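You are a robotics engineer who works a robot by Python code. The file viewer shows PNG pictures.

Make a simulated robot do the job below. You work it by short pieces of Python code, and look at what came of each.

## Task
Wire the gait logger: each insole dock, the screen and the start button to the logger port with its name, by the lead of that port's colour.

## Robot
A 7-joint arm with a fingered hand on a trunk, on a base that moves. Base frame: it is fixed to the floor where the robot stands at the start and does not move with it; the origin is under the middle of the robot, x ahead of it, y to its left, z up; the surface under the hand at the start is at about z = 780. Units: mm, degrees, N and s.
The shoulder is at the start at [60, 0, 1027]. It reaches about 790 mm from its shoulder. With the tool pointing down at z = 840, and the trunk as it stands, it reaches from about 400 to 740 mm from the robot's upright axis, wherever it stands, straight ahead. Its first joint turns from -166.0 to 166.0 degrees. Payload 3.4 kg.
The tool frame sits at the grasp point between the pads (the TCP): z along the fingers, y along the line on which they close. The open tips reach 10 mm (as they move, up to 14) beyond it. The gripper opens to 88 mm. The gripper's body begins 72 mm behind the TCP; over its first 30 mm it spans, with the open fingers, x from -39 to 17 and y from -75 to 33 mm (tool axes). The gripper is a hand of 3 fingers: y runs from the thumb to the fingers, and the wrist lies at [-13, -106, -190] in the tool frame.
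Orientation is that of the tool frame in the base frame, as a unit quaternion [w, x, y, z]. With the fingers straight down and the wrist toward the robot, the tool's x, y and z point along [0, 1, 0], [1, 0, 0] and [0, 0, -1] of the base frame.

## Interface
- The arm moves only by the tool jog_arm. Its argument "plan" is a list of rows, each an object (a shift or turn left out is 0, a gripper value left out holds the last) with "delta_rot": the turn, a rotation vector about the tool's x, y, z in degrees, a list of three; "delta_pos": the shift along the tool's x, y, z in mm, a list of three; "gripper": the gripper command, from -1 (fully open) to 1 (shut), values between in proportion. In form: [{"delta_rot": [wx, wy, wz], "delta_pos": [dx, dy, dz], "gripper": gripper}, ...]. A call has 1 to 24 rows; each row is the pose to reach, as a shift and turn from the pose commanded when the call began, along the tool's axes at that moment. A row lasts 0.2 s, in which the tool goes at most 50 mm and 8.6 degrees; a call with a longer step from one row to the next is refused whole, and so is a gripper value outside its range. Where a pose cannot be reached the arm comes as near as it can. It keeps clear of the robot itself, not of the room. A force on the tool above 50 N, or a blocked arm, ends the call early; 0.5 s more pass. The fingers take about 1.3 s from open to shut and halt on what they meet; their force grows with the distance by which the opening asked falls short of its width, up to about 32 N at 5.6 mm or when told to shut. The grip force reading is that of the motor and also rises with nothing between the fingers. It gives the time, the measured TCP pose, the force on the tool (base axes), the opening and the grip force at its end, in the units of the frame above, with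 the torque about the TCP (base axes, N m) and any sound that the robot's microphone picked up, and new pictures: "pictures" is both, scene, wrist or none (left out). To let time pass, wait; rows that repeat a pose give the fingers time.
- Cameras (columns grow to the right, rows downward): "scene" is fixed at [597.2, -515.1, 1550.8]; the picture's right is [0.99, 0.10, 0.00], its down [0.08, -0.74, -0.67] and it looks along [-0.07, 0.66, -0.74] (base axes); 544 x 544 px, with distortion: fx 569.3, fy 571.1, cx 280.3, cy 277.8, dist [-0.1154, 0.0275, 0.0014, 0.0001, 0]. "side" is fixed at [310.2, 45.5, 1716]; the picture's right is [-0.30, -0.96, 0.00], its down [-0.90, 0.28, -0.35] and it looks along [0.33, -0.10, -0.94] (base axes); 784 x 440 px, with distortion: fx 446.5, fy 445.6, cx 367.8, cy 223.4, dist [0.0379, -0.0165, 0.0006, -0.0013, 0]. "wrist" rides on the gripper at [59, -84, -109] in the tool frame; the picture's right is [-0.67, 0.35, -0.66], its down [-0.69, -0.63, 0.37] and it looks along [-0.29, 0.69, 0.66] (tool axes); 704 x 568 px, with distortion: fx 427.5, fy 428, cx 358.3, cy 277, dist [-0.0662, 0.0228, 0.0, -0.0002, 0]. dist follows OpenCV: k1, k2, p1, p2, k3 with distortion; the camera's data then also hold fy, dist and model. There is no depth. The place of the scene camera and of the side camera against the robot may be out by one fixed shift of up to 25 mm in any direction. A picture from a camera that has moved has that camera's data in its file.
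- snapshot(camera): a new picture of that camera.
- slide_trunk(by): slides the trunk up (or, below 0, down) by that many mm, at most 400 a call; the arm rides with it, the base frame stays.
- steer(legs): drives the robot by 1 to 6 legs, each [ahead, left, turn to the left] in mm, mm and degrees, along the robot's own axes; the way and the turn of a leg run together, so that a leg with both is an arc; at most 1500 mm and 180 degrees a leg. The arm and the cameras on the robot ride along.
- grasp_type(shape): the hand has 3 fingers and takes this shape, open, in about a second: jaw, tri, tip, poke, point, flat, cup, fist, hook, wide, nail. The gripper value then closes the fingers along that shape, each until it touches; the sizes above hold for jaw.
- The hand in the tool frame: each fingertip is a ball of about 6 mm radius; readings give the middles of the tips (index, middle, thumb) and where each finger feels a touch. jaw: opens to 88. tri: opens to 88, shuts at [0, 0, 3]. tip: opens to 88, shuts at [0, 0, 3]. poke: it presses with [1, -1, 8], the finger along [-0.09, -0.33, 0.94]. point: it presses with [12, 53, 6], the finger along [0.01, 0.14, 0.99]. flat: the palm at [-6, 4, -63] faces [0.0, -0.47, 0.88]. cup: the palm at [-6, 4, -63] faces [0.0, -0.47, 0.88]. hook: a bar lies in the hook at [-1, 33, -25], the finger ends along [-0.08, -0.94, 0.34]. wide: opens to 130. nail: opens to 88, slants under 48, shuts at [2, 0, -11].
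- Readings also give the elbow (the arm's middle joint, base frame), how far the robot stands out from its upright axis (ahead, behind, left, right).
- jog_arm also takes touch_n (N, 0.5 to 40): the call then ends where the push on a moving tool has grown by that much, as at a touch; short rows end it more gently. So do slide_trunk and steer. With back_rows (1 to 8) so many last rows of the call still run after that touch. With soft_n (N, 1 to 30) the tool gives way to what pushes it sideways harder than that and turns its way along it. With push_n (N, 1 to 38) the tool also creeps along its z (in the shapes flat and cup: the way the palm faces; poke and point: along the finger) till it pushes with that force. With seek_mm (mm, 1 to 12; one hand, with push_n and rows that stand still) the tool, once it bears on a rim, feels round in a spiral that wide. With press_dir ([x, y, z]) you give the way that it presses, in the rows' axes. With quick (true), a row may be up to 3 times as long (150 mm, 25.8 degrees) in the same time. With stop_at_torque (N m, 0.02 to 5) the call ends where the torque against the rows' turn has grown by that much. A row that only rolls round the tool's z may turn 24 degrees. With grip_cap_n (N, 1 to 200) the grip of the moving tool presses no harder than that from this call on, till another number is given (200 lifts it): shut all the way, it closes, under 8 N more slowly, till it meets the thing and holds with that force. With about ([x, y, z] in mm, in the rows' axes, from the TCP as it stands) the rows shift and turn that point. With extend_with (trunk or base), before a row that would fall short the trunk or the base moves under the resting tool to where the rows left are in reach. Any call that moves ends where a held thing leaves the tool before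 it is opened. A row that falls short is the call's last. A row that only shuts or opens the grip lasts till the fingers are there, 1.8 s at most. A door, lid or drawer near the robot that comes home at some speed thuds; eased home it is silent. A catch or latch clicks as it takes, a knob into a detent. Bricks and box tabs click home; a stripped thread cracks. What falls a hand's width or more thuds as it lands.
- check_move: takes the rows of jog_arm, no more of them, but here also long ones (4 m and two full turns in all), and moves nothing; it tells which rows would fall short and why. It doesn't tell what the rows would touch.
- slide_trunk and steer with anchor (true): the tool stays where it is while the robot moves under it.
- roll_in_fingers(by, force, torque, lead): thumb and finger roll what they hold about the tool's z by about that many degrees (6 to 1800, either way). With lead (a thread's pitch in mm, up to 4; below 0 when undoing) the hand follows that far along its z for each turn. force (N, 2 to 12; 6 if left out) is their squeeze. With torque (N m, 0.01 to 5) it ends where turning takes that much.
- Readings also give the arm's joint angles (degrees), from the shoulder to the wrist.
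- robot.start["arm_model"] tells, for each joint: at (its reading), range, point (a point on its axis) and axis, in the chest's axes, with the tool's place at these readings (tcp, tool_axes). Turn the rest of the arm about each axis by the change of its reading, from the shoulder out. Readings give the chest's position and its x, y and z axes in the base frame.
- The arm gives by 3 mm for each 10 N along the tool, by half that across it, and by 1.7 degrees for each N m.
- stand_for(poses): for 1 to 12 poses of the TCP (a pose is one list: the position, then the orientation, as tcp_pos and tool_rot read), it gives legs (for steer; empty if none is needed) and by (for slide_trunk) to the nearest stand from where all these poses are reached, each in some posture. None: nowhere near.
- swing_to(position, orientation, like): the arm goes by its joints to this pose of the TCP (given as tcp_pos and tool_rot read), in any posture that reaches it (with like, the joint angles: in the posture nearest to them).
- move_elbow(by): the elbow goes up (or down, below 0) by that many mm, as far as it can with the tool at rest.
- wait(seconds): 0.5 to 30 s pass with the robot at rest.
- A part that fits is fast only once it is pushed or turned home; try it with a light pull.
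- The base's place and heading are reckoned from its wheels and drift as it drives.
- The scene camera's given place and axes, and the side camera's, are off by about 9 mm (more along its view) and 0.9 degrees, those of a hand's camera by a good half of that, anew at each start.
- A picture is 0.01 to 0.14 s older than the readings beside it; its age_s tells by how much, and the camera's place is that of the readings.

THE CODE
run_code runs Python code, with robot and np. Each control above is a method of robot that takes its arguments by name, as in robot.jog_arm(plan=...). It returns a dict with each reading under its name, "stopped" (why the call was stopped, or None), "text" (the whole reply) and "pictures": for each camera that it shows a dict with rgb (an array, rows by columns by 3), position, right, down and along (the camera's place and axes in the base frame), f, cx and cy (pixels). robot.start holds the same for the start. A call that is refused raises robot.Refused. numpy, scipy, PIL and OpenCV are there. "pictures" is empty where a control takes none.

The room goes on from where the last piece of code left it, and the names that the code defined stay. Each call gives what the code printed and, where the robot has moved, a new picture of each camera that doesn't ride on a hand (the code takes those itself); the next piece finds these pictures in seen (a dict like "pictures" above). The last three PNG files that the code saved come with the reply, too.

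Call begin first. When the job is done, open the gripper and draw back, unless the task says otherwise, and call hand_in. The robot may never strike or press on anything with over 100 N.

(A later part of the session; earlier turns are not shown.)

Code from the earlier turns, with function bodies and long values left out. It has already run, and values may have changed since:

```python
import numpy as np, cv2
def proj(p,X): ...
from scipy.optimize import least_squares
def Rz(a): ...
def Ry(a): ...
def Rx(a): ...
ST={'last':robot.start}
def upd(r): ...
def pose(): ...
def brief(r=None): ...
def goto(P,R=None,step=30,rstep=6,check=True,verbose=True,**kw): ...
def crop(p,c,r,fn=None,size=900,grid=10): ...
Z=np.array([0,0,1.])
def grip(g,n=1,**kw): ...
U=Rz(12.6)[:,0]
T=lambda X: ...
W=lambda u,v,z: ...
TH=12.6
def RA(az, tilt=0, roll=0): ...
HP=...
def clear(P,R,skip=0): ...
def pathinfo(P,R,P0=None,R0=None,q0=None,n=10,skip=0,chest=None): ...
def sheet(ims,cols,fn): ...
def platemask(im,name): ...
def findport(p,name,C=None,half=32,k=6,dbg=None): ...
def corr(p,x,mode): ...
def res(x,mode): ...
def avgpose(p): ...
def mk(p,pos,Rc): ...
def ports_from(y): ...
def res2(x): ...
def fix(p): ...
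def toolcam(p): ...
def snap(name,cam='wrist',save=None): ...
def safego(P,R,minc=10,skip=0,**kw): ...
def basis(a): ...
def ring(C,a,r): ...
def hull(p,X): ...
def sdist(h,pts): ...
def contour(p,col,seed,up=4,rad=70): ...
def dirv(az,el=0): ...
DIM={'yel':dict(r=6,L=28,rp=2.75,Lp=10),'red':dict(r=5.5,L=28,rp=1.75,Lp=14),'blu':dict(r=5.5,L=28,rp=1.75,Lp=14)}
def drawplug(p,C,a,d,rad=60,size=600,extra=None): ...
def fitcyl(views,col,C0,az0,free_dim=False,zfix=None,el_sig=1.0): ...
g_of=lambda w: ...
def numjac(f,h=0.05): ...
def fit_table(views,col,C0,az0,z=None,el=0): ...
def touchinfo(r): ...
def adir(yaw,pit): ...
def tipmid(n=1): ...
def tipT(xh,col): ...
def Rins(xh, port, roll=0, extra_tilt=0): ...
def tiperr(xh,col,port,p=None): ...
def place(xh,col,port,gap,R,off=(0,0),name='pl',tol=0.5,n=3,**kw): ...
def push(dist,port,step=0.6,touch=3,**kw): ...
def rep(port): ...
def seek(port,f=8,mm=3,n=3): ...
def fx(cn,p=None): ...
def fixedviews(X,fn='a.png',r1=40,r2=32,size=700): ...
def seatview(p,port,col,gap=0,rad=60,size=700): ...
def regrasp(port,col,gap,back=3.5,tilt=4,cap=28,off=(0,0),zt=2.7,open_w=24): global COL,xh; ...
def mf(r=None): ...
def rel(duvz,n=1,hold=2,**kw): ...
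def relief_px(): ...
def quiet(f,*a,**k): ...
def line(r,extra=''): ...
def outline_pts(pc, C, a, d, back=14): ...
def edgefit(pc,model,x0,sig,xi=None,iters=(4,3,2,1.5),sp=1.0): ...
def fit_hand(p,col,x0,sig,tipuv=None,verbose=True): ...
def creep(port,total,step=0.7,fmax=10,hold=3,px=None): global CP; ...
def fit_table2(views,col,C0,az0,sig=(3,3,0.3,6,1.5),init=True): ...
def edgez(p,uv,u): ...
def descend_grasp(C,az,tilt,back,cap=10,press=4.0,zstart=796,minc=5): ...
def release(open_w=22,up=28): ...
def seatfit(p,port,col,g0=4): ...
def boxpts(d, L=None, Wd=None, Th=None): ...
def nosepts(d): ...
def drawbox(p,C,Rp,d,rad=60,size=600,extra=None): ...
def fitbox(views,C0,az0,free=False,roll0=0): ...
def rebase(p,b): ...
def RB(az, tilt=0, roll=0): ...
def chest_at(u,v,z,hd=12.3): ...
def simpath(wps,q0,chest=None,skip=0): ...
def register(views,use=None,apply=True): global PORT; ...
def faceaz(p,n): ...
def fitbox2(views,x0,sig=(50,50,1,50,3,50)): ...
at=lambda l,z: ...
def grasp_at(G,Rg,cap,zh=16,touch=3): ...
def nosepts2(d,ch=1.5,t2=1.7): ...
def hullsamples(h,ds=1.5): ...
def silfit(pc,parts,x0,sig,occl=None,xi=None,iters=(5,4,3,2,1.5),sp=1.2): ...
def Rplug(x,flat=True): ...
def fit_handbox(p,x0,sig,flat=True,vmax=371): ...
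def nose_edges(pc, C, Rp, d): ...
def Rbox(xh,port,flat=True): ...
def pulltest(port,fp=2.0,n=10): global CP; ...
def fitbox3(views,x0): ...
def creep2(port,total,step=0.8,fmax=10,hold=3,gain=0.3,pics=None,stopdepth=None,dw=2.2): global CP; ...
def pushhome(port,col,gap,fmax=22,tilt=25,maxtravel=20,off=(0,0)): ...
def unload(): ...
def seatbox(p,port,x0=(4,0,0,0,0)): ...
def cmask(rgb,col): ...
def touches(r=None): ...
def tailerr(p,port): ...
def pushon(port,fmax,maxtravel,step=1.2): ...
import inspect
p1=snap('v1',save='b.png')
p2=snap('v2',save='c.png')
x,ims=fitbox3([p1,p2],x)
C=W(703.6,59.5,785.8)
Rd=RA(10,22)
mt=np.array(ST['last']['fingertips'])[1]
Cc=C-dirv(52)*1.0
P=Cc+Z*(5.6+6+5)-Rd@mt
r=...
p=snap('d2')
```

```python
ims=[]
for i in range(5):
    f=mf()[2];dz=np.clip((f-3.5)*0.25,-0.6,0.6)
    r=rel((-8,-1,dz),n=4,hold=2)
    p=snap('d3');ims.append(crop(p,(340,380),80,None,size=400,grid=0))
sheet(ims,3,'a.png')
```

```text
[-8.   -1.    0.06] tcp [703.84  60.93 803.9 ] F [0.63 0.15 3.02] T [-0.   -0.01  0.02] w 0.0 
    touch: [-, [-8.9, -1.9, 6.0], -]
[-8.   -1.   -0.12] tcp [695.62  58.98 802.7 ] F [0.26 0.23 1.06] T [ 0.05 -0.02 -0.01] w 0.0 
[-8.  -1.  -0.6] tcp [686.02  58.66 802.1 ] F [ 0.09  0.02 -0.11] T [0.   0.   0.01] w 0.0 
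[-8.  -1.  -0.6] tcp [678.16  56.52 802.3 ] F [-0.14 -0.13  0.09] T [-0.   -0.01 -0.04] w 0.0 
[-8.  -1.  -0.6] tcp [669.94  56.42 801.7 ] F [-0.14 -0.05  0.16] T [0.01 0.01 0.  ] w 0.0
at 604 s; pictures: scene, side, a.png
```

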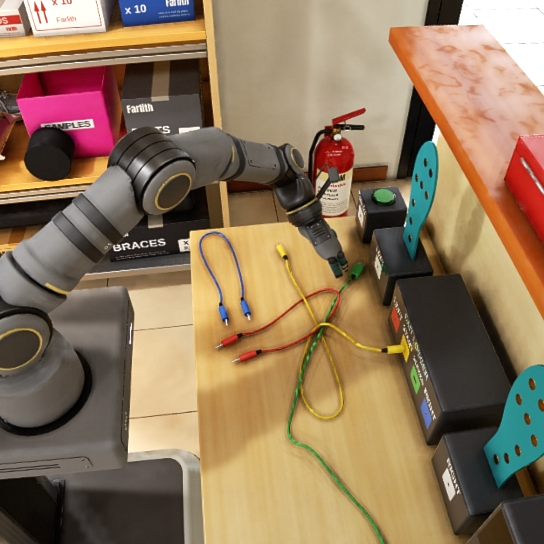

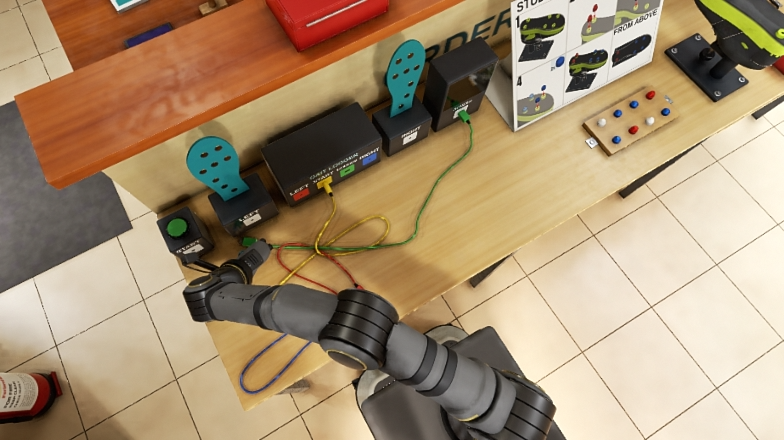

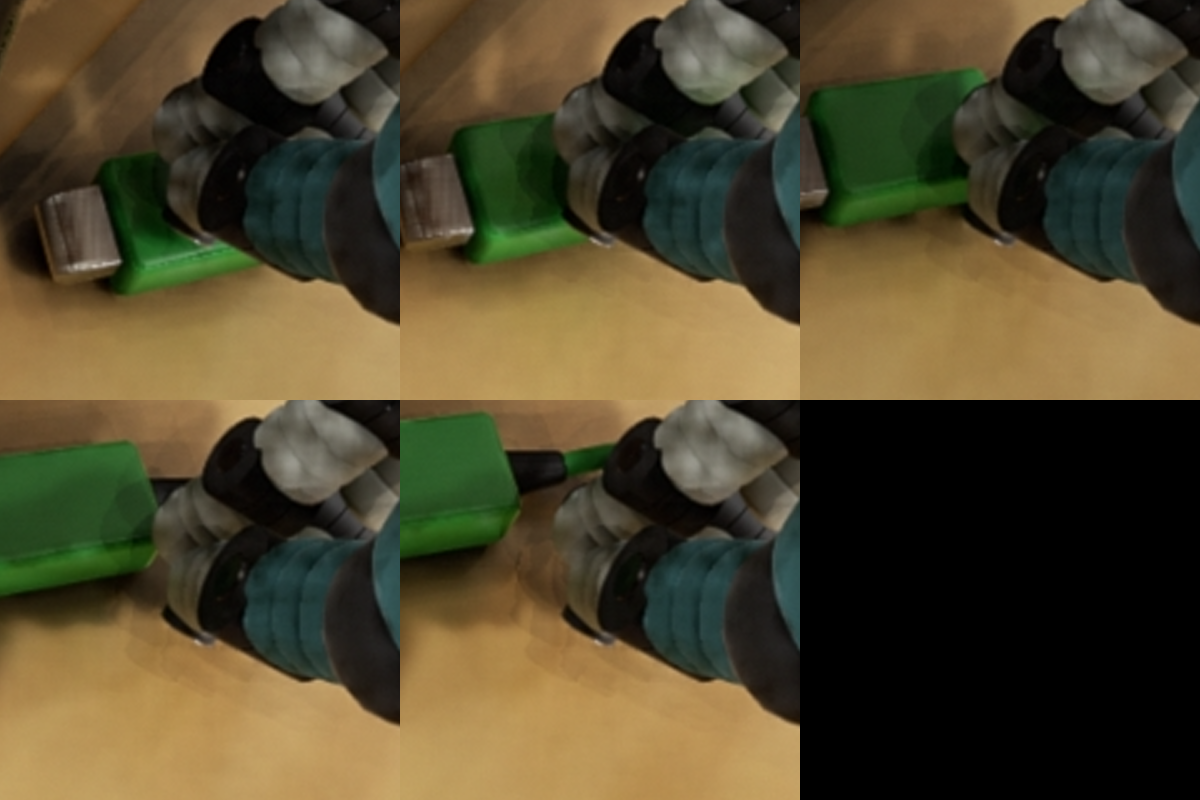

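```python
rel((-5,0,25),n=3,hold=0)
safego(W(650,30,850),RA(45,20),verbose=False)
upd(robot.grasp_type(shape='tip'));grip(g_of(20),grip_cap_n=8)
p1=snap('v1')
def fitflat(views,C0,az0):
    d=DIM['grn'];B=boxpts(d);cons=[contour(p,'grn',proj(p,C0)) for p in views];z=780.2+d['Th']/2
    def f(x):
        X=np.r_[x[:2],z]+B@Rz(TH+x[2]).T;nu=x[3:].reshape(-1,3)
        return np.r_[np.concatenate([(sdist(hull(p,X+n),c)+0.3)/1.5 for p,c,n in zip(views,cons,nu)]),nu.ravel()/0.45]
    s=least_squares(f,np.r_[C0[:2],az0,np.zeros(3*len(views))],numjac(f),loss='soft_l1',max_nfev=30);x=s.x;C=np.r_[x[:2],z]
    print(T(C),'az %.1f cost %.1f'%(x[2],s.cost));return C,x[2],[drawbox(p,C+n,Rz(TH+x[2]),d,extra=c,size=520) for p,c,n in zip(views,cons,x[3:].reshape(-1,3))]
C,az,ims=fitflat([p1],W(703,59,785.8),52);sheet(ims,1,'a.png')
Rg=RA(az-7,20);Bc=C-dirv(az)*(13.65+5.5);P=Bc+Z*1.0-Rg@np.array([0.5,0,3.2])
print(T(P),clear(P,Rg,skip=3),pathinfo(P,Rg,skip=3))
```

```text
[-5  0 25] tcp [665.44  55.99 825.6 ] F [ 0.46 -1.13  0.4 ] T [-0.    0.03 -0.02] w 0.0 
grip 0.55 w 21.3 ff 0.0 [[0.3, 15.1, 2.8], [-7.7, -3.1, -39.3], [-0.4, -16.1, 1.7]] F [-0.9, 0.1, 0.6] 
[697.44  61.02 785.75] az 53.8 cost 92.5
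[685.06  44.42 789.59] (np.float64(11.8), 'Ldock', 3) (array([-22.72,  48.53,  12.89,  91.54,  99.51, -39.3 , -35.26]), np.float64(0.0), (np.float64(11.8), 'Ldock', 3))
at 610 s; pictures: scene, side, a.png
```

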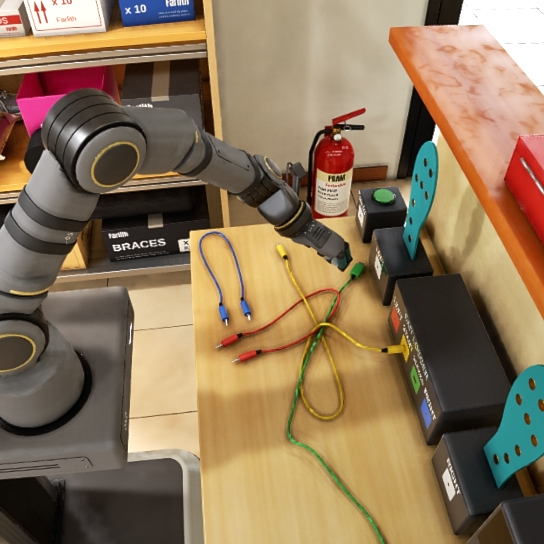

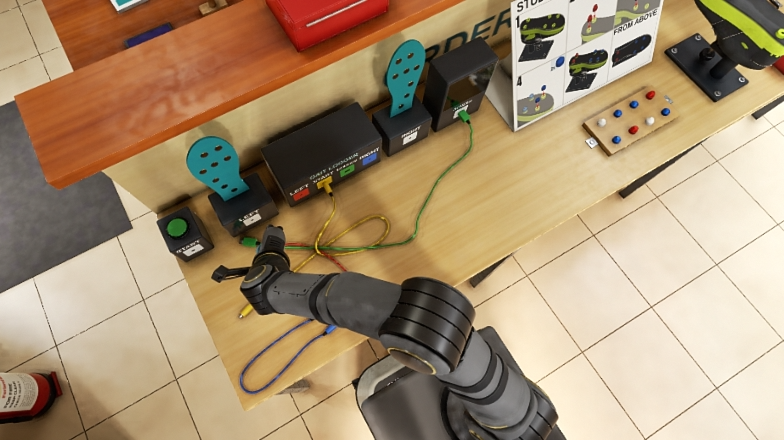

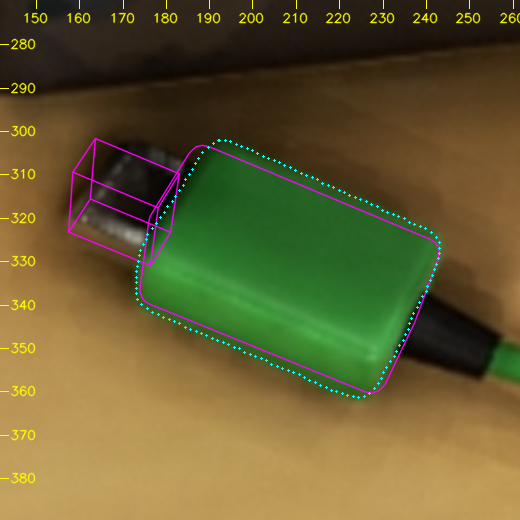

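```python
safego(W(672,20,835),RA(50,10),verbose=False);p2=snap('v2')
safego(W(680,75,835),RA(40,25),verbose=False);p3=snap('v3')
vs=[p1,p2,p3]
for r0 in (0,25,-25):
    x,ims=fitbox3(vs,np.r_[C[:2],787,az,0,r0])
    if r0==25: ims25=ims;x25=x
C,az,ims=fitflat(vs,C,az)
def edges(p,Cc,Rp,size=520,r=55):
    d=DIM['grn'];c=proj(p,Cc);im=crop(p,c,r,None,size=size,grid=0);k=size/(2*r);u0=int(round(c[0]-r));v0=int(round(c[1]-r))
    h=np.array([d['L'],d['Wd'],d['Th']])/2-0.45
    for sy in(-1,1):
        for sz in(-1,1):
            q=[(proj(p,Cc+Rp@(h*[sx,sy,sz]))-[u0,v0])*k+(k-1)/2 for sx in(-1,1)]
            cv2.line(im,tuple(q[0].astype(int)),tuple(q[1].astype(int)),(255,0,255) if sz>0 else (0,200,255),1,cv2.LINE_AA)
    return im
sheet([edges(p,C,Rz(TH+az)) for p in vs]+[edges(p,x25[:3],Rz(TH+x25[3])@Ry(-x25[4])@Rx(x25[5])) for p in vs],3,'a.png')
```

```text
[701.37  59.88 788.24] [52.59  0.73 36.85] cost 21.2
[701.2   60.   788.61] [52.63  0.77 38.15] cost 21.1
[701.74  59.79 787.37] [52.61  0.58 29.04] cost 22.3
[699.01  61.81 785.75] az 52.1 cost 288.1
at 612 s; pictures: scene, side, a.png
```

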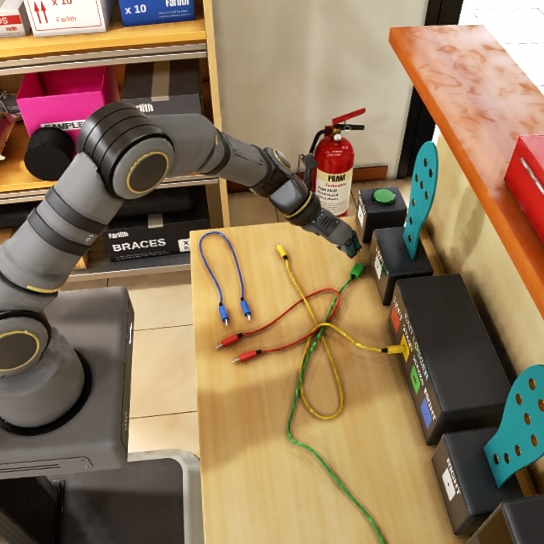

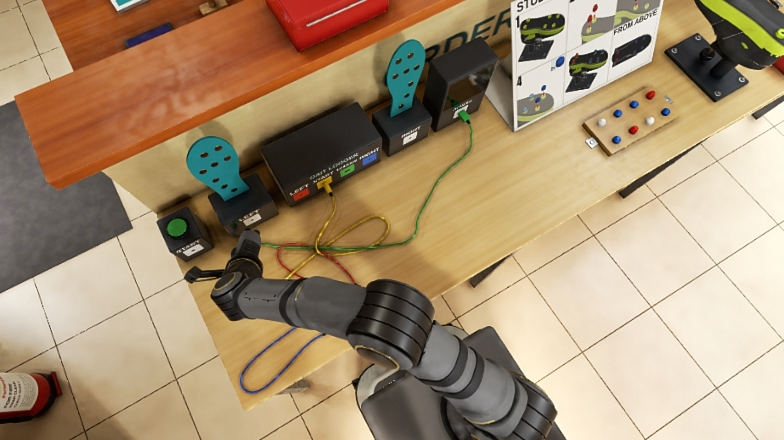

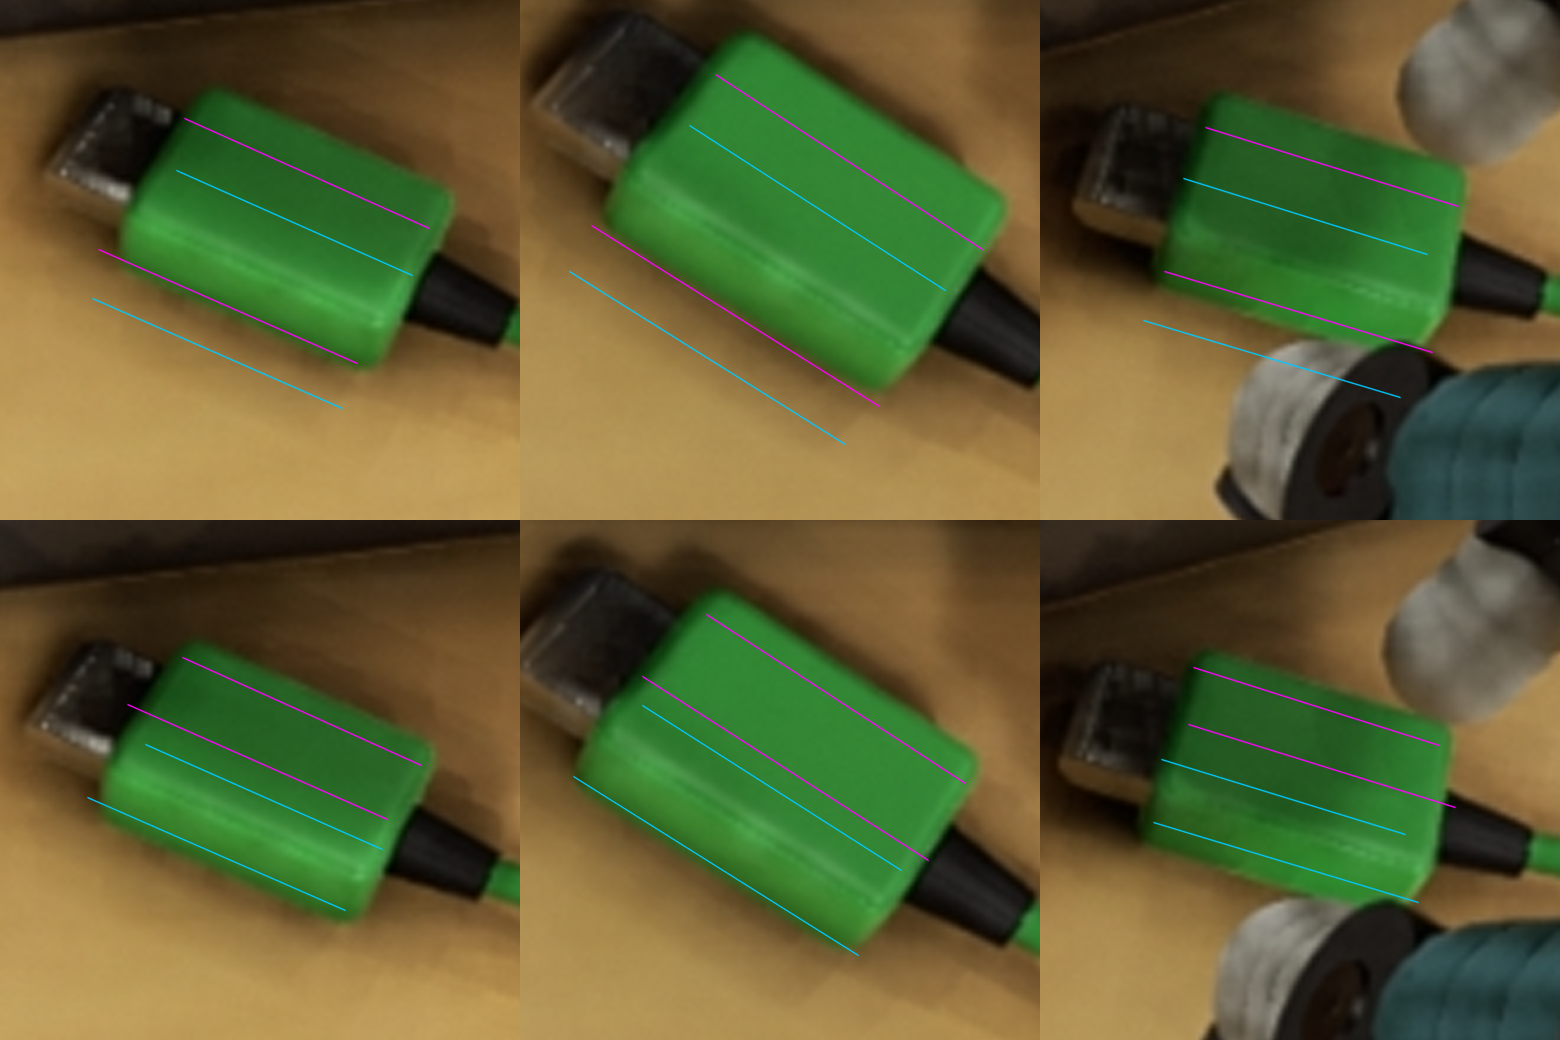

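```python
def fitfree(views,C0,az0,roll=0,freez=False):
    d=dict(DIM['grn']);cons=[contour(p,'grn',proj(p,C0)) for p in views]
    def geo(x):
        dd=dict(d);dd['L'],dd['Wd'],dd['Th']=x[4:7];return dd
    def f(x):
        X=x[:3]+boxpts(geo(x))@(Rz(TH+x[3])@Rx(roll)).T;nu=x[7:].reshape(-1,3)
        return np.r_[np.concatenate([(sdist(hull(p,X+n),c)+0.3)/1.5 for p,c,n in zip(views,cons,nu)]),nu.ravel()/0.3,(X[:,2].min()-780.2)/(3 if freez else 0.1)]
    s=least_squares(f,np.r_[C0,az0,27.3,17.4,11.1,np.zeros(3*len(views))],numjac(f),loss='soft_l1',max_nfev=30);x=s.x
    print(T(x[:3]),'az %.1f'%x[3],x[4:7],'cost %.1f'%s.cost,np.round(x[7:],1));return x,geo(x)
for roll in(0,10,20):
    x,dd=fitfree(vs,W(701.5,60,786),52.5,roll)
x,dd=fitfree(vs,W(701.5,60,786),52.5,0,True)
x,dd=fitfree(vs,W(701.5,60,786),52.5,0)
old=DIM['grn'];DIM['grn']=dd
sheet([edges(p,x[:3]+n,Rz(TH+x[3])) for p,n in zip(vs,x[7:].reshape(-1,3))],3,'a.png');DIM['grn']=old
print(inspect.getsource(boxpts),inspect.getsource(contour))
```

```text
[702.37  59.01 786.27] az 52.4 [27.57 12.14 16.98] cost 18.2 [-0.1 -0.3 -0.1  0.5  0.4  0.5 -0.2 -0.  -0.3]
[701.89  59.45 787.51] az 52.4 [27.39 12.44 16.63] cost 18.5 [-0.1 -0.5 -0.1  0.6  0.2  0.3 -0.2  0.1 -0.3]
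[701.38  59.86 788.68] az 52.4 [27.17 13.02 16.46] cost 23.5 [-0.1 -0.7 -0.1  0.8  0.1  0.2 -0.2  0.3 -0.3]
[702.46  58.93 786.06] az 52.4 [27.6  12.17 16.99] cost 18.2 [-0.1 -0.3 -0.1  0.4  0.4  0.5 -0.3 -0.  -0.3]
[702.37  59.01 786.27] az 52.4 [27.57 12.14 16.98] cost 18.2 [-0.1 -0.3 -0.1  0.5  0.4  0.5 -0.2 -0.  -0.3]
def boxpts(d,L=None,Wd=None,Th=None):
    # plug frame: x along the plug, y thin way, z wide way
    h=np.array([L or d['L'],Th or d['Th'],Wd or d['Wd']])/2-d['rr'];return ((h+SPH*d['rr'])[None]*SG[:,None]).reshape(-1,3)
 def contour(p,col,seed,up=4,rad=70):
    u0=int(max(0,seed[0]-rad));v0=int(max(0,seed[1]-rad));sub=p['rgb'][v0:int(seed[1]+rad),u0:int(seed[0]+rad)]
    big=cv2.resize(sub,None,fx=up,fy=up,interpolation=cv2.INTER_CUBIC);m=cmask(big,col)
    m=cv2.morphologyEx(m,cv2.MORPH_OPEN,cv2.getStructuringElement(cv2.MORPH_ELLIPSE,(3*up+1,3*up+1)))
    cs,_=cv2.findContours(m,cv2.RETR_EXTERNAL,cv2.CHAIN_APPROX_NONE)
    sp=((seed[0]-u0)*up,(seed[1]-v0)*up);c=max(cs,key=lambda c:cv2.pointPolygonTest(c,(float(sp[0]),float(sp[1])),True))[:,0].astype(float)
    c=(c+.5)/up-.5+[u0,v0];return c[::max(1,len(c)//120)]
at 612 s; pictures: a.png
```

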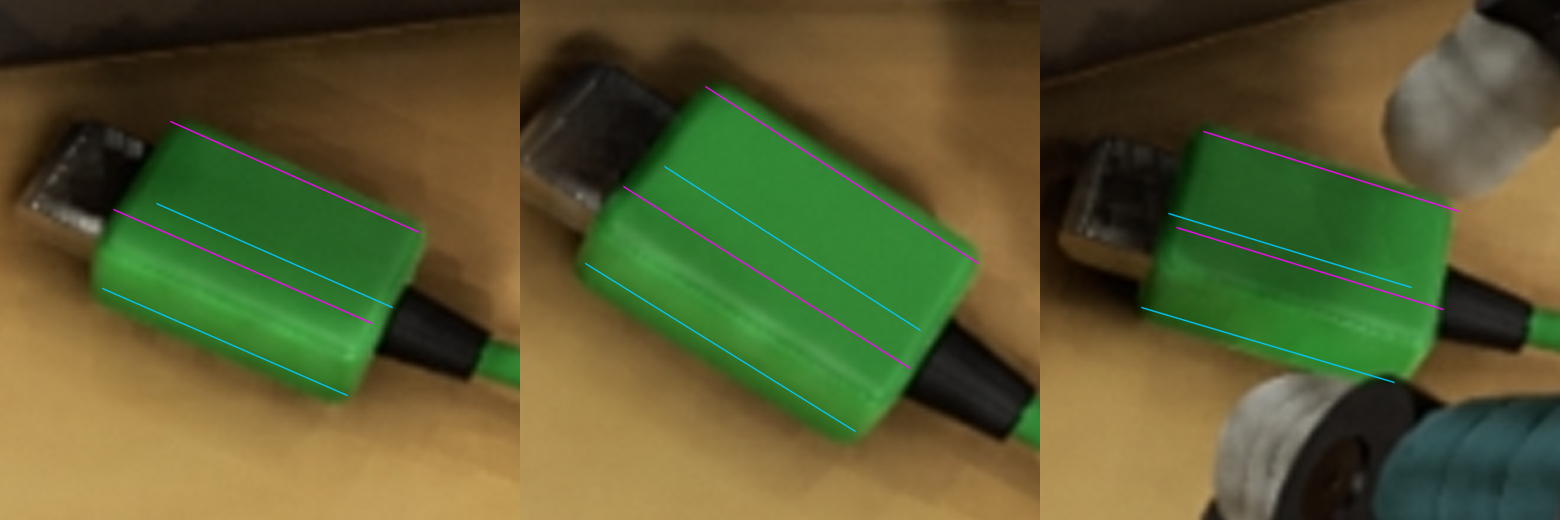

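```python
def fitflat(views,C0,az0):
    d=DIM['grn'];B=boxpts(d);cons=[contour(p,'grn',proj(p,C0)) for p in views];z=780.4+d['Th']/2;RP=lambda a:Rz(TH+a)@Rx(-90)
    def f(x):
        X=np.r_[x[:2],z]+B@RP(x[2]).T;nu=x[3:].reshape(-1,3)
        return np.r_[np.concatenate([(sdist(hull(p,X+n),c)+0.3)/3 for p,c,n in zip(views,cons,nu)]),nu.ravel()/0.1]
    s=least_squares(f,np.r_[C0[:2],az0,np.zeros(3*len(views))],numjac(f),loss='linear',max_nfev=30);x=s.x;C=np.r_[x[:2],z]
    print(T(C),'az %.1f cost %.1f'%(x[2],s.cost),np.round(x[3:],1));return C,x[2],[drawbox(p,C+n,RP(x[2]),d,extra=c,size=520) for p,c,n in zip(views,cons,x[3:].reshape(-1,3))]
C,az,ims=fitflat(vs,W(702.4,59,786),52.4)
Rg=RA(az-7,20);Bc=C-dirv(az)*(13.65+6.5);P=Bc+Z*0.8-Rg@np.array([0.,0,3.0])
print(T(P),clear(P,Rg,skip=3))
grip(g_of(16),grip_cap_n=8)
safego(P+Z*24,Rg,skip=3,minc=4,verbose=False);goto(P+Z*9,Rg,verbose=False,step=6)
p=snap('g');e=p['tcp']-P;print(T(e))
r=upd(robot.jog_arm(plan=[dict(delta_pos=(p['Rt'].T@(-e*[1,1,i/10])).tolist()) for i in range(1,11)],touch_n=3));print(T(np.array(r['tcp_pos'])-P),r['stopped']);touchinfo(r)
r=grip(1,grip_cap_n=8);touchinfo(r)
p=snap('g2');sheet([ims[0],crop(p,(320,360),100,None,size=520)],2,'a.png')
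```

```text
[702.68  58.91 785.95] az 52.3 cost 16.7 [-0.  -0.1 -0.   0.2  0.1  0.1 -0.1 -0.  -0. ]
[689.63  42.24 789.57] (np.float64(7.8), 'Ldock', 3)
grip 0.64 w 17.5 ff 0.1 [[1.0, 10.9, 2.1], [-7.4, -3.1, -39.5], [0.3, -10.9, 0.9]] F [0.0, -0.3, 0.2] 
[0.22 0.17 7.71]
[-0.62 -0.44 -0.07] stopped in row 10: the force on the tool changed by as much as was asked; the commanded pose now lies on the row's line, as far along as the tool got
    touch: [[-3.0, 14.7, 9.7], -, -]
grip 1 w 0.0 ff 5.5 [[1.7, 2.7, 4.8], [-7.1, -2.8, -41.9], [-0.1, -8.5, 3.9]] F [1.8, -0.8, 3.3] 
    touch: [[1.5, 1.2, 4.8], -, [0.0, -5.8, 6.0]]
at 619 s; pictures: scene, side, a.png
```

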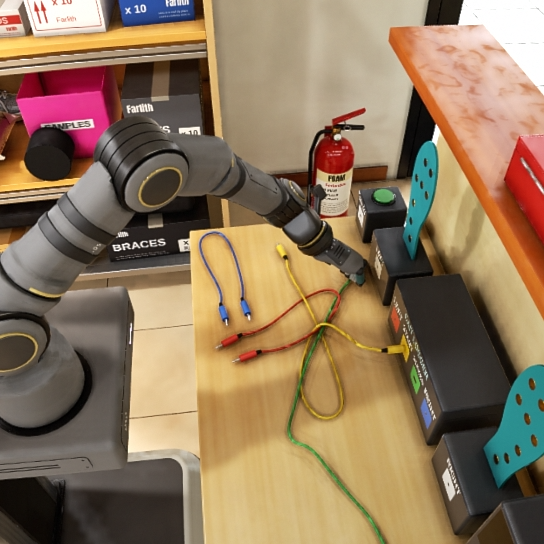

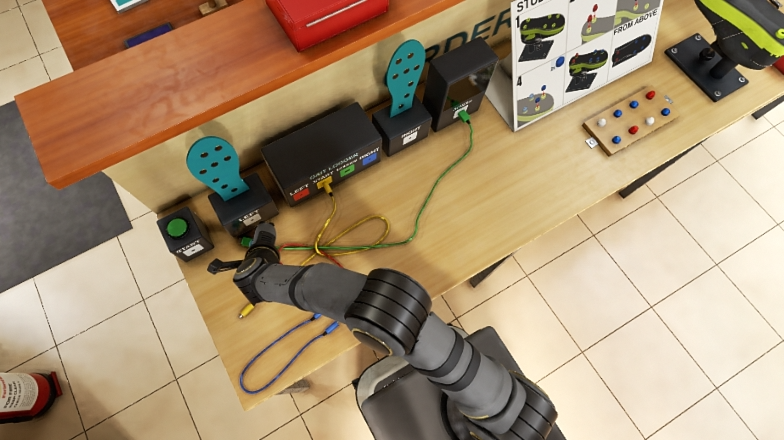

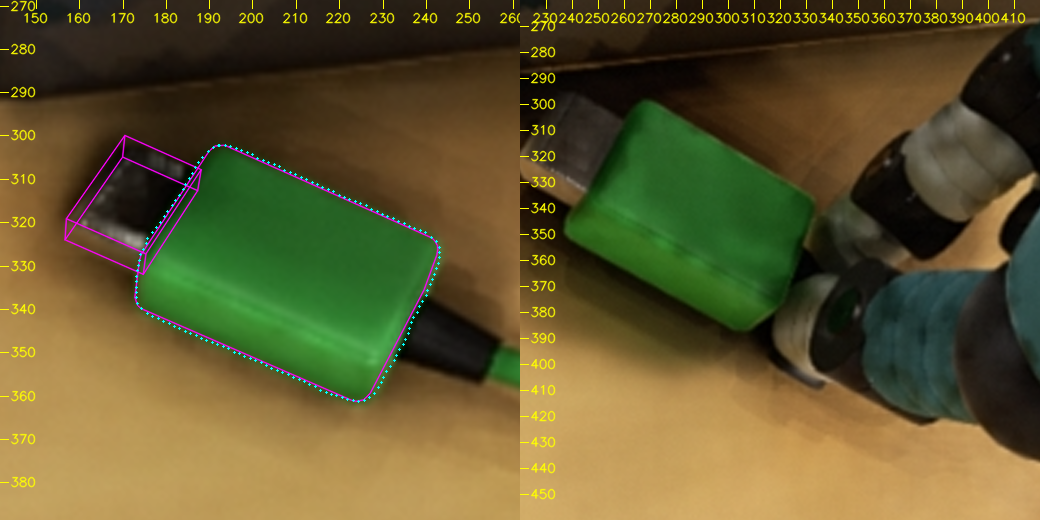

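```python
ims=[]
r=rel((0,0,2.0),n=2,hold=2)
for i in range(4):
    r=rel((-10,1.5,0),n=4,hold=1)
    p=snap('d3');ims.append(crop(p,(300,350),90,None,size=400,grid=0))
sheet(ims,4,'a.png');snap('w',save='b.png');
```

```text
[0. 0. 2.] tcp [687.77  43.11 794.2 ] F [-0.04  0.02  0.49] T [-0.04  0.03  0.01] w 0.0 
[-10.    1.5   0. ] tcp [679.12  45.24 792.2 ] F [-0.17  0.14  0.5 ] T [0.03 0.   0.  ] w 0.0 
[-10.    1.5   0. ] tcp [668.03  45.57 792.6 ] F [-0.13  0.34 -0.1 ] T [-0.01  0.03 -0.03] w 0.0 
[-10.    1.5   0. ] tcp [658.46  46.79 793.2 ] F [ 0.01 -0.41 -0.1 ] T [-0.02 -0.05 -0.02] w 0.0 
[-10.    1.5   0. ] tcp [649.67  48.24 793.4 ] F [-1.08  0.65  0.  ] T [-0.02 -0.01  0.01] w 0.0
at 631 s; pictures: scene, side, a.png, b.png
```

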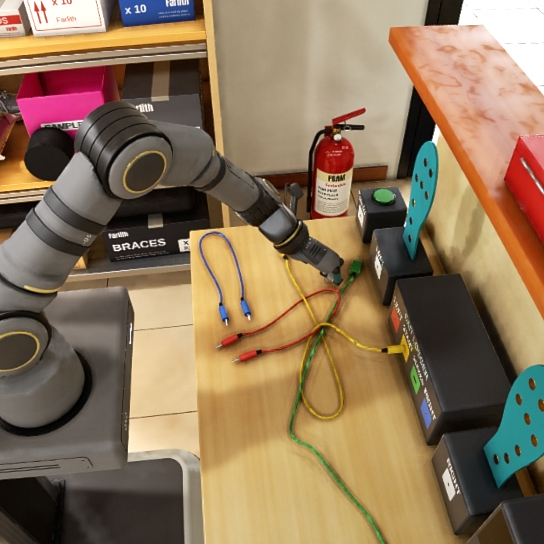

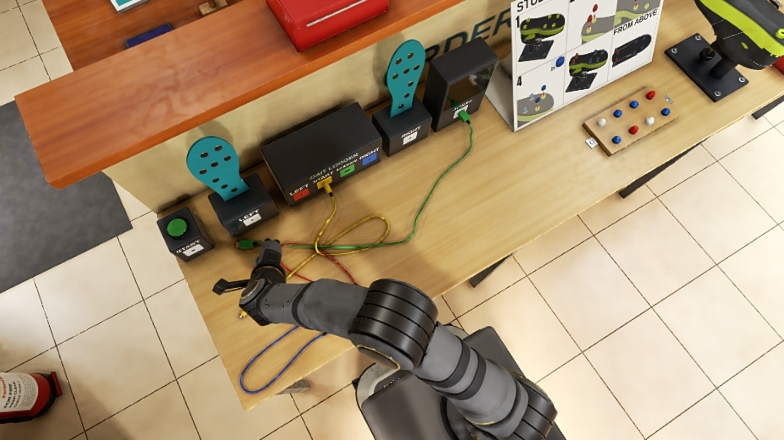

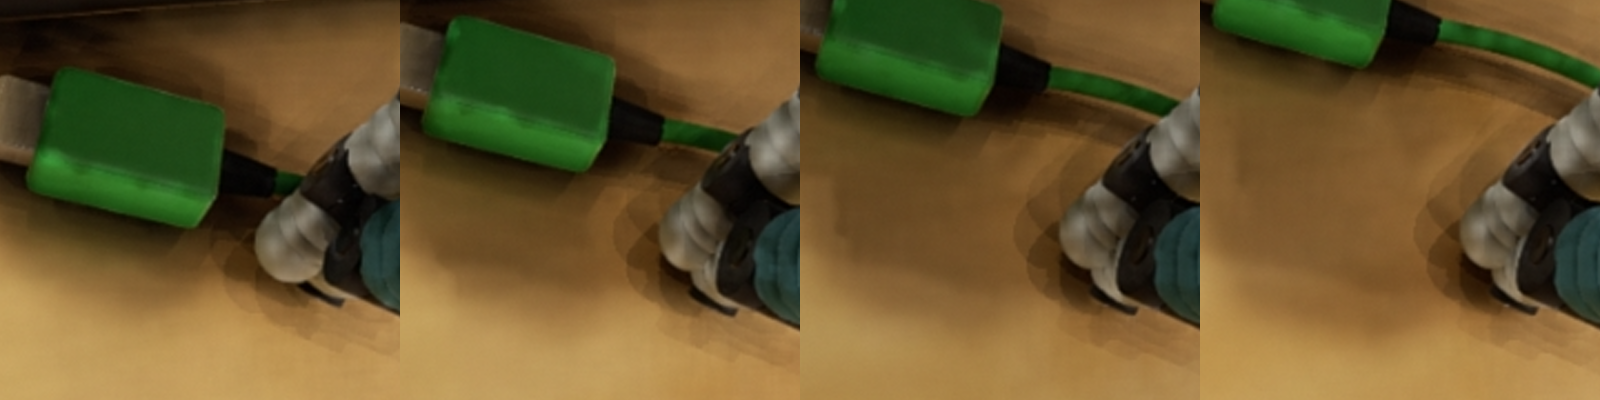

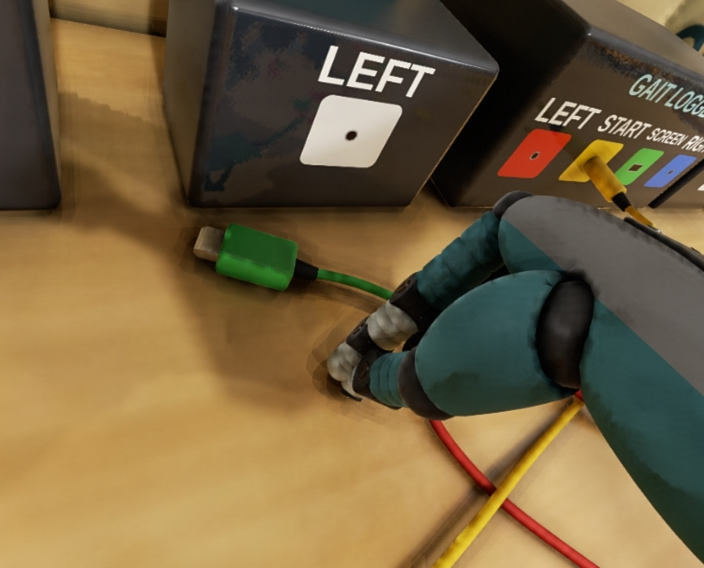

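```python
rel((0,0,25),n=3,hold=0)
safego(W(650,30,850),RA(40,15),verbose=False)
upd(robot.grasp_type(shape='jaw'));grip(g_of(30),grip_cap_n=10)
p1=snap('v1')
safego(W(675,35,832),RA(28,20),verbose=False);p2=snap('v2')
C,az,ims=fitflat([p1,p2],W(697,62,786),44);sheet(ims,2,'a.png')
print(ST['last']['fingertips'])
for a_ in(20,25,30,35):
    for t in(10,15,20): print(a_,t,clear(np.r_[(C-dirv(a_)*1.5)[:2],791],RA(a_,t),skip=3))
```

```text
[ 0  0 25] tcp [649.86  48.2  817.9 ] F [-1.03 -0.49  0.4 ] T [ 0.02  0.03 -0.01] w 0.0 
grip 0.32 w 28.6 ff 0.1 [[4.7, 18.4, 2.6], [-8.9, 19.7, 3.3], [0.0, -19.9, 2.0]] F [-0.9, -0.4, -0.4] 
[701.97  66.6  785.95] az 64.8 cost 6.0 [-0. -0. -0.  0.  0.  0.]
[[5.4, 21.0, 2.9], [-8.8, 20.4, 3.2], [-0.2, -21.1, 1.9]]
20 10 (np.float64(4.5), 'Ldock', 3)
20 15 (np.float64(6.8), 'Ldock', 3)
20 20 (np.float64(9.1), 'Ldock', 3)
25 10 (np.float64(2.0), 'Ldock', 3)
25 15 (np.float64(4.2), 'Ldock', 3)
25 20 (np.float64(6.4), 'Ldock', 3)
30 10 (np.float64(-0.4), 'Ldock', 3)
30 15 (np.float64(1.7), 'Ldock', 3)
30 20 (np.float64(3.8), 'Ldock', 3)
35 10 (np.float64(-2.7), 'Ldock', 3)
35 15 (np.float64(-0.7), 'Ldock', 3)
35 20 (np.float64(1.3), 'Ldock', 3)
at 640 s; pictures: scene, side, a.png
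```

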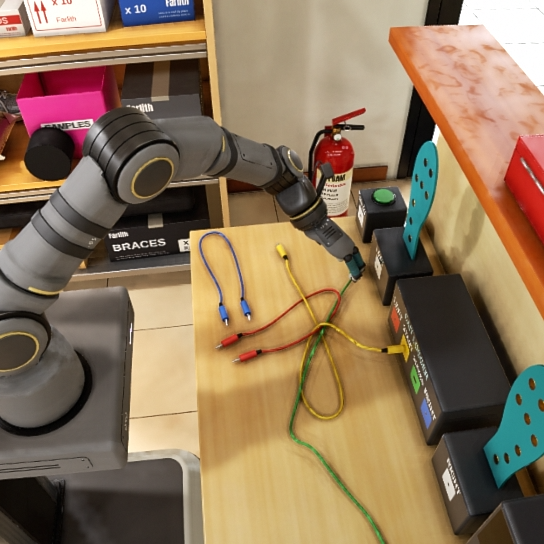

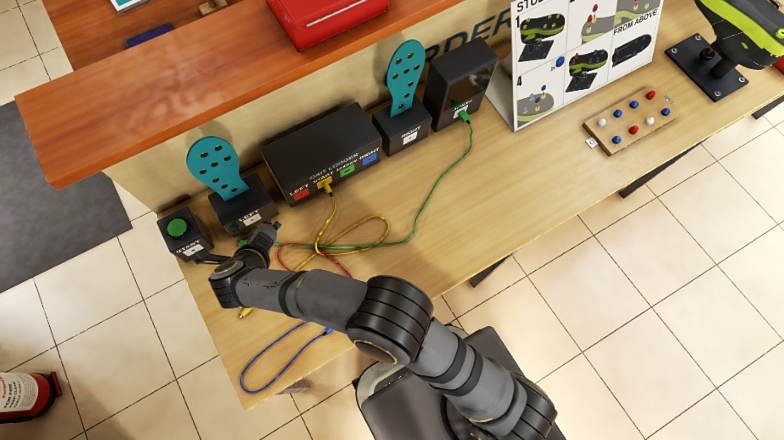

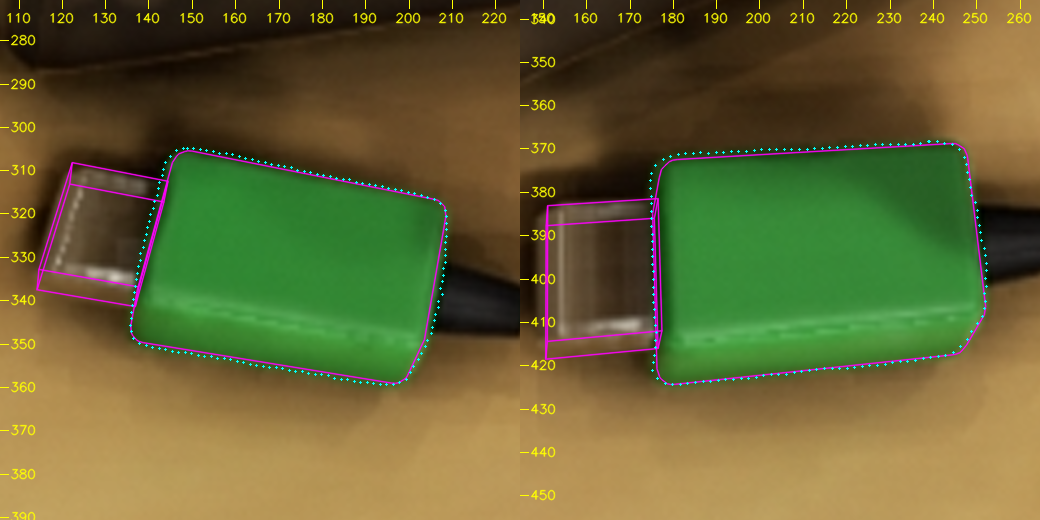

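```python
safego(W(660,45,845),RA(0,30),verbose=False)
upd(robot.grasp_type(shape='tip'));grip(1,grip_cap_n=5)
Rd=RA(-12,32);ft=np.array(ST['last']['fingertips']);mid=(ft[0]+ft[2])/2
nr=dirv(az-90)
Bc=C+nr*(8.7+6+3.0)-dirv(az)*6;Bc[2]=788.5
P=Bc-Rd@mid
print(T(Bc),T(P+Rd@ft[0]),T(P+Rd@ft[2]),clear(P,Rd,skip=3),pathinfo(P+Z*25,Rd,skip=3))
print([ (i,np.round(T(P+Rd@np.array(c)))) for i,(c,r) in enumerate(HP)])
```

```text
grip 1 w 0.2 ff 5.0 [[1.0, 2.9, 3.2], [-8.3, -3.0, -42.2], [0.1, -5.7, 2.7]] F [0.5, 0.0, -0.3] 
[715.42  53.62 788.5 ] [715.03  49.31 788.53] [715.81  57.93 788.47] (np.float64(11.7), 'Ldock', 7) (array([-36.85,  85.01,  10.73,  19.93, 124.31, -92.39, -21.46]), np.float64(0.1), (np.float64(11.7), 'Ldock', 7))
[(0, array([717.,  41., 791.])), (1, array([705.,  43., 783.])), (2, array([717.,  63., 788.])), (3, array([699.,  23., 818.])), (4, array([679.,  27., 805.])), (5, array([676.,  38., 859.])), (6, array([646.,  44., 839.])), (7, array([706.,  85., 818.])), (8, array([689., 107., 852.])), (9, array([659.,  85., 865.])), (10, array([649., 128., 895.])), (11, array([626., 180., 945.])), (12, array([606., 227., 992.])), (13, array([725., 140., 921.])), (14, array([676., 163., 942.]))]
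at 646 s; pictures: scene, side
```

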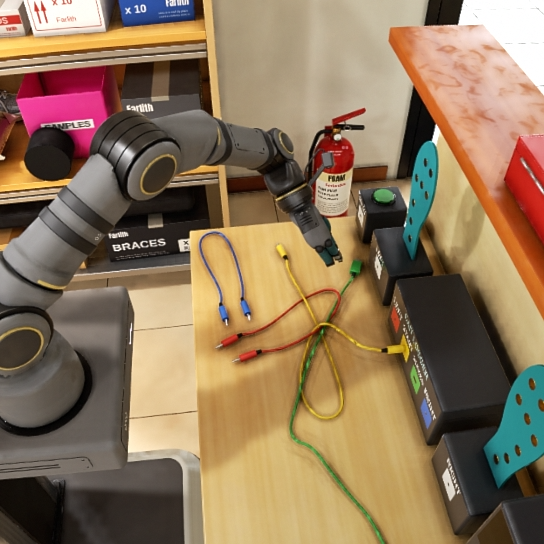

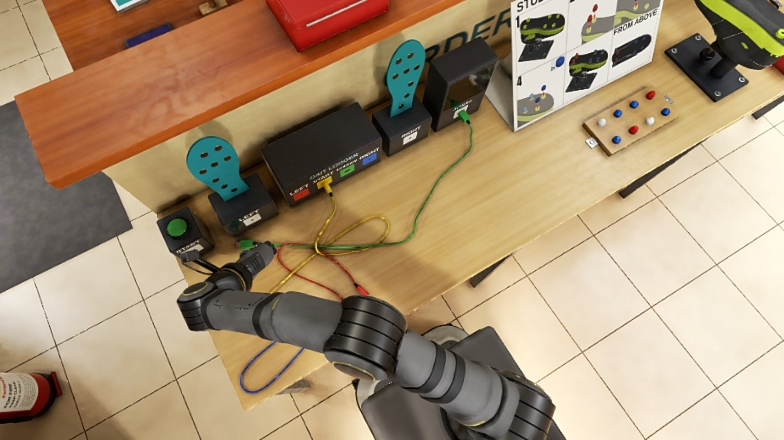

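```python
Rd=RA(0,30);Bc=W(716.3,54.5,788.3);P=Bc-Rd@mid
print(pathinfo(P+Z*25,Rd,skip=3))
safego(P+Z*25-U*4,Rd,skip=3,minc=6,verbose=False);goto(P+Z*12,Rd,step=6,verbose=False)
p=snap('g');e=p['tcp']-P;print(T(e))
r=upd(robot.jog_arm(plan=[dict(delta_pos=(p['Rt'].T@(-e*[1,1,i/10])).tolist()) for i in range(1,11)],touch_n=2.5));print(T(np.array(r['tcp_pos'])-P),r['stopped']);touchinfo(r)
p=snap('d3');ims=[crop(p,(330,390),90,None,size=400,grid=0)]
for i in range(4):
    r=rel((-10,2.5,0),n=5,hold=1)
    p=snap('d3');ims.append(crop(p,(330,390),90,None,size=400,grid=0))
    if r['stopped'] or np.abs(mf(r)).max()>6:break
sheet(ims,3,'a.png')
```

```text
(array([-33.18,  69.04,  11.44,  49.58, 121.03, -77.4 , -19.69]), np.float64(0.0), (np.float64(11.2), 'Ldock', 3))
[-0.02  0.46 10.8 ]
[1.25 1.31 0.62] None
[-10.    2.5   0. ] tcp [704.78  56.42 789.9 ] F [-0.2   1.38  0.9 ] T [-0.02  0.02 -0.01] w 0.2 
[-10.    2.5   0. ] tcp [694.79  58.96 791.  ] F [ 0.39 -0.09 -0.1 ] T [-0.01  0.01  0.03] w 0.2 
[-10.    2.5   0. ] tcp [684.1   61.55 790.5 ] F [-0.41 -0.93  0.9 ] T [-0.01 -0.06  0.01] w 0.2 
[-10.    2.5   0. ] tcp [674.21  64.07 791.3 ] F [ 0.32 -0.38  0.4 ] T [ 0.02 -0.04  0.02] w 0.2
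at 657 s; pictures: scene, side, a.png
```

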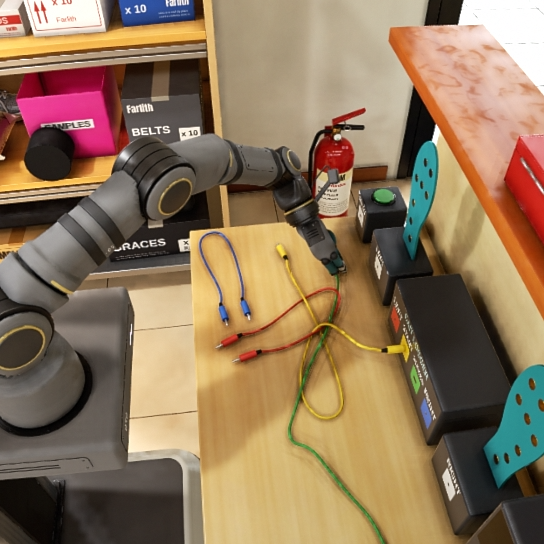

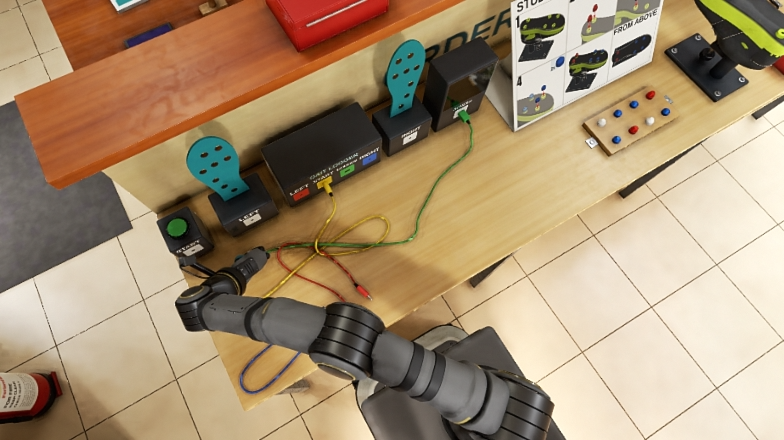

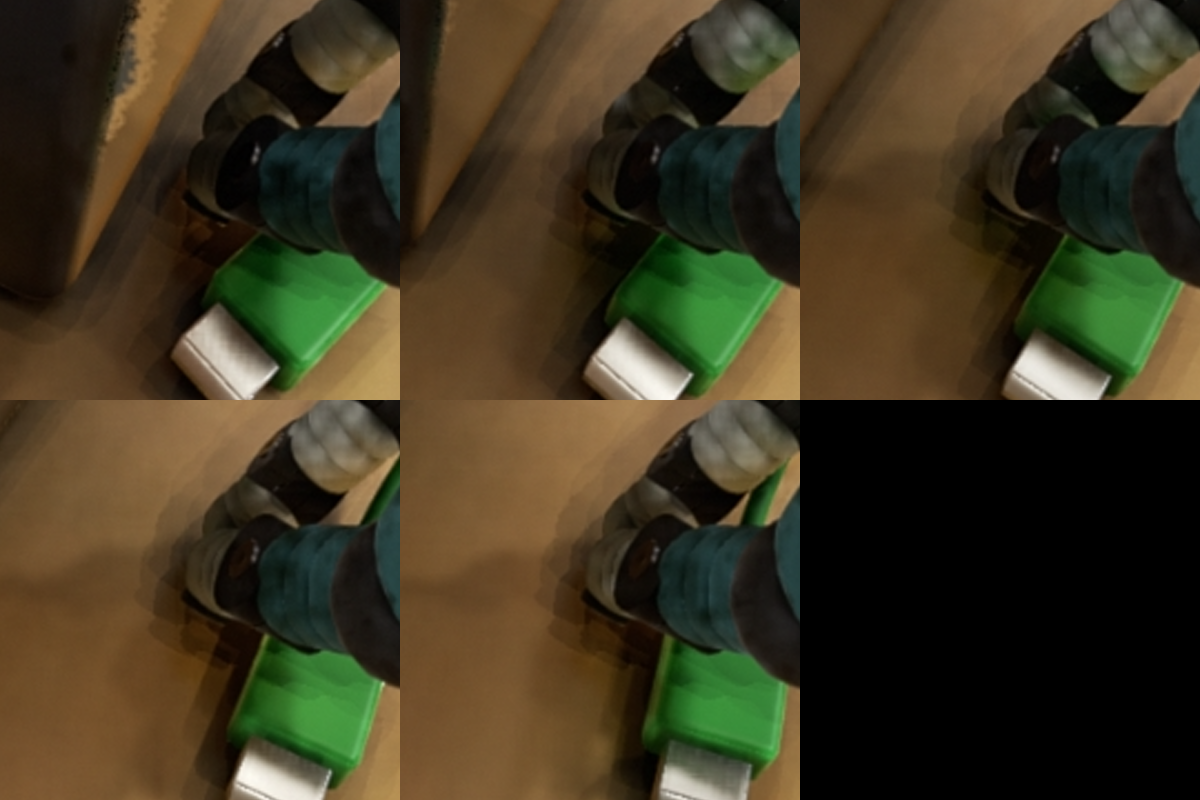

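```python
rel((4,0,25),n=3,hold=0)
safego(W(650,30,855),RA(40,15),verbose=False)
upd(robot.grasp_type(shape='jaw'));grip(g_of(30),grip_cap_n=10)
p1=snap('v1')
safego(W(655,35,840),RA(65,10),verbose=False);p2=snap('v2',save='b.png');brief()
C,az,ims=fitflat([p1,p2],W(660,66,786),95);sheet(ims,2,'a.png')
simpath([pose(),(np.r_[C[:2],815],RA(az,10)),(np.r_[C[:2],791],RA(az,10)),(np.r_[C[:2],860],RA(az,10)),(W(640,-60,890),RA(30,10)),(W(660,-204,830),RA(0,10))],ST['last']['joint angles'],skip=3)
```

```text
[ 4  0 25] tcp [679.    63.92 816.1 ] F [ 0.52 -0.42  0.4 ] T [ 0.02 -0.01  0.03] w 0.2 
grip 0.32 w 29.7 ff 0.1 [[5.0, 20.4, 2.8], [-9.0, 20.9, 2.3], [0.3, -22.2, 3.6]] F [0.2, 0.0, 0.7] 
t 664.7 tcp [632.9, 177.6, 840.2] F [0.5, -0.1, -1.0] T [-0.02, -0.03, 0.01] w 30.2 ff 0.1 q [-15.5, 35.9, 19.2, 100.4, 106.8, -36.2, -64.6]  
[658.2   75.52 785.95] az 97.6 cost 6.1 [ 0.  0.  0. -0. -0. -0.]
start [-15.74  36.11  19.11 100.28 106.59 -36.32 -64.24] 0.0
[658.2   75.52 815.  ] [ -8.71  41.48  23.32  98.51  99.93 -15.76 -88.97] 0.0 (np.float64(26.4), 'Ldock', 4) elbow z 1199
[658.2   75.52 791.  ] [-12.3   44.26  18.79  97.89  90.78 -13.43 -78.49] 0.0 (np.float64(25.8), 'table', 4) elbow z 1188
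[658.2   75.52 860.  ] [  -1.2    37.42   32.98   98.59  111.43  -21.35 -102.87] 0.0 (np.float64(26.4), 'Ldock', 4) elbow z 1214
[640. -60. 890.] [-10.22  28.17  20.55 101.86 121.02 -57.13 -52.52] 0.0 (np.float64(35.5), 'Ldock', 4) elbow z 1239
[ 660. -204.  830.] [ -2.08  39.97  11.05  94.1  124.77 -59.66 -41.12] 0.0 (np.float64(49.2), 'logger', 13) elbow z 1202
at 665 s; pictures: scene, side, b.png, a.png
```

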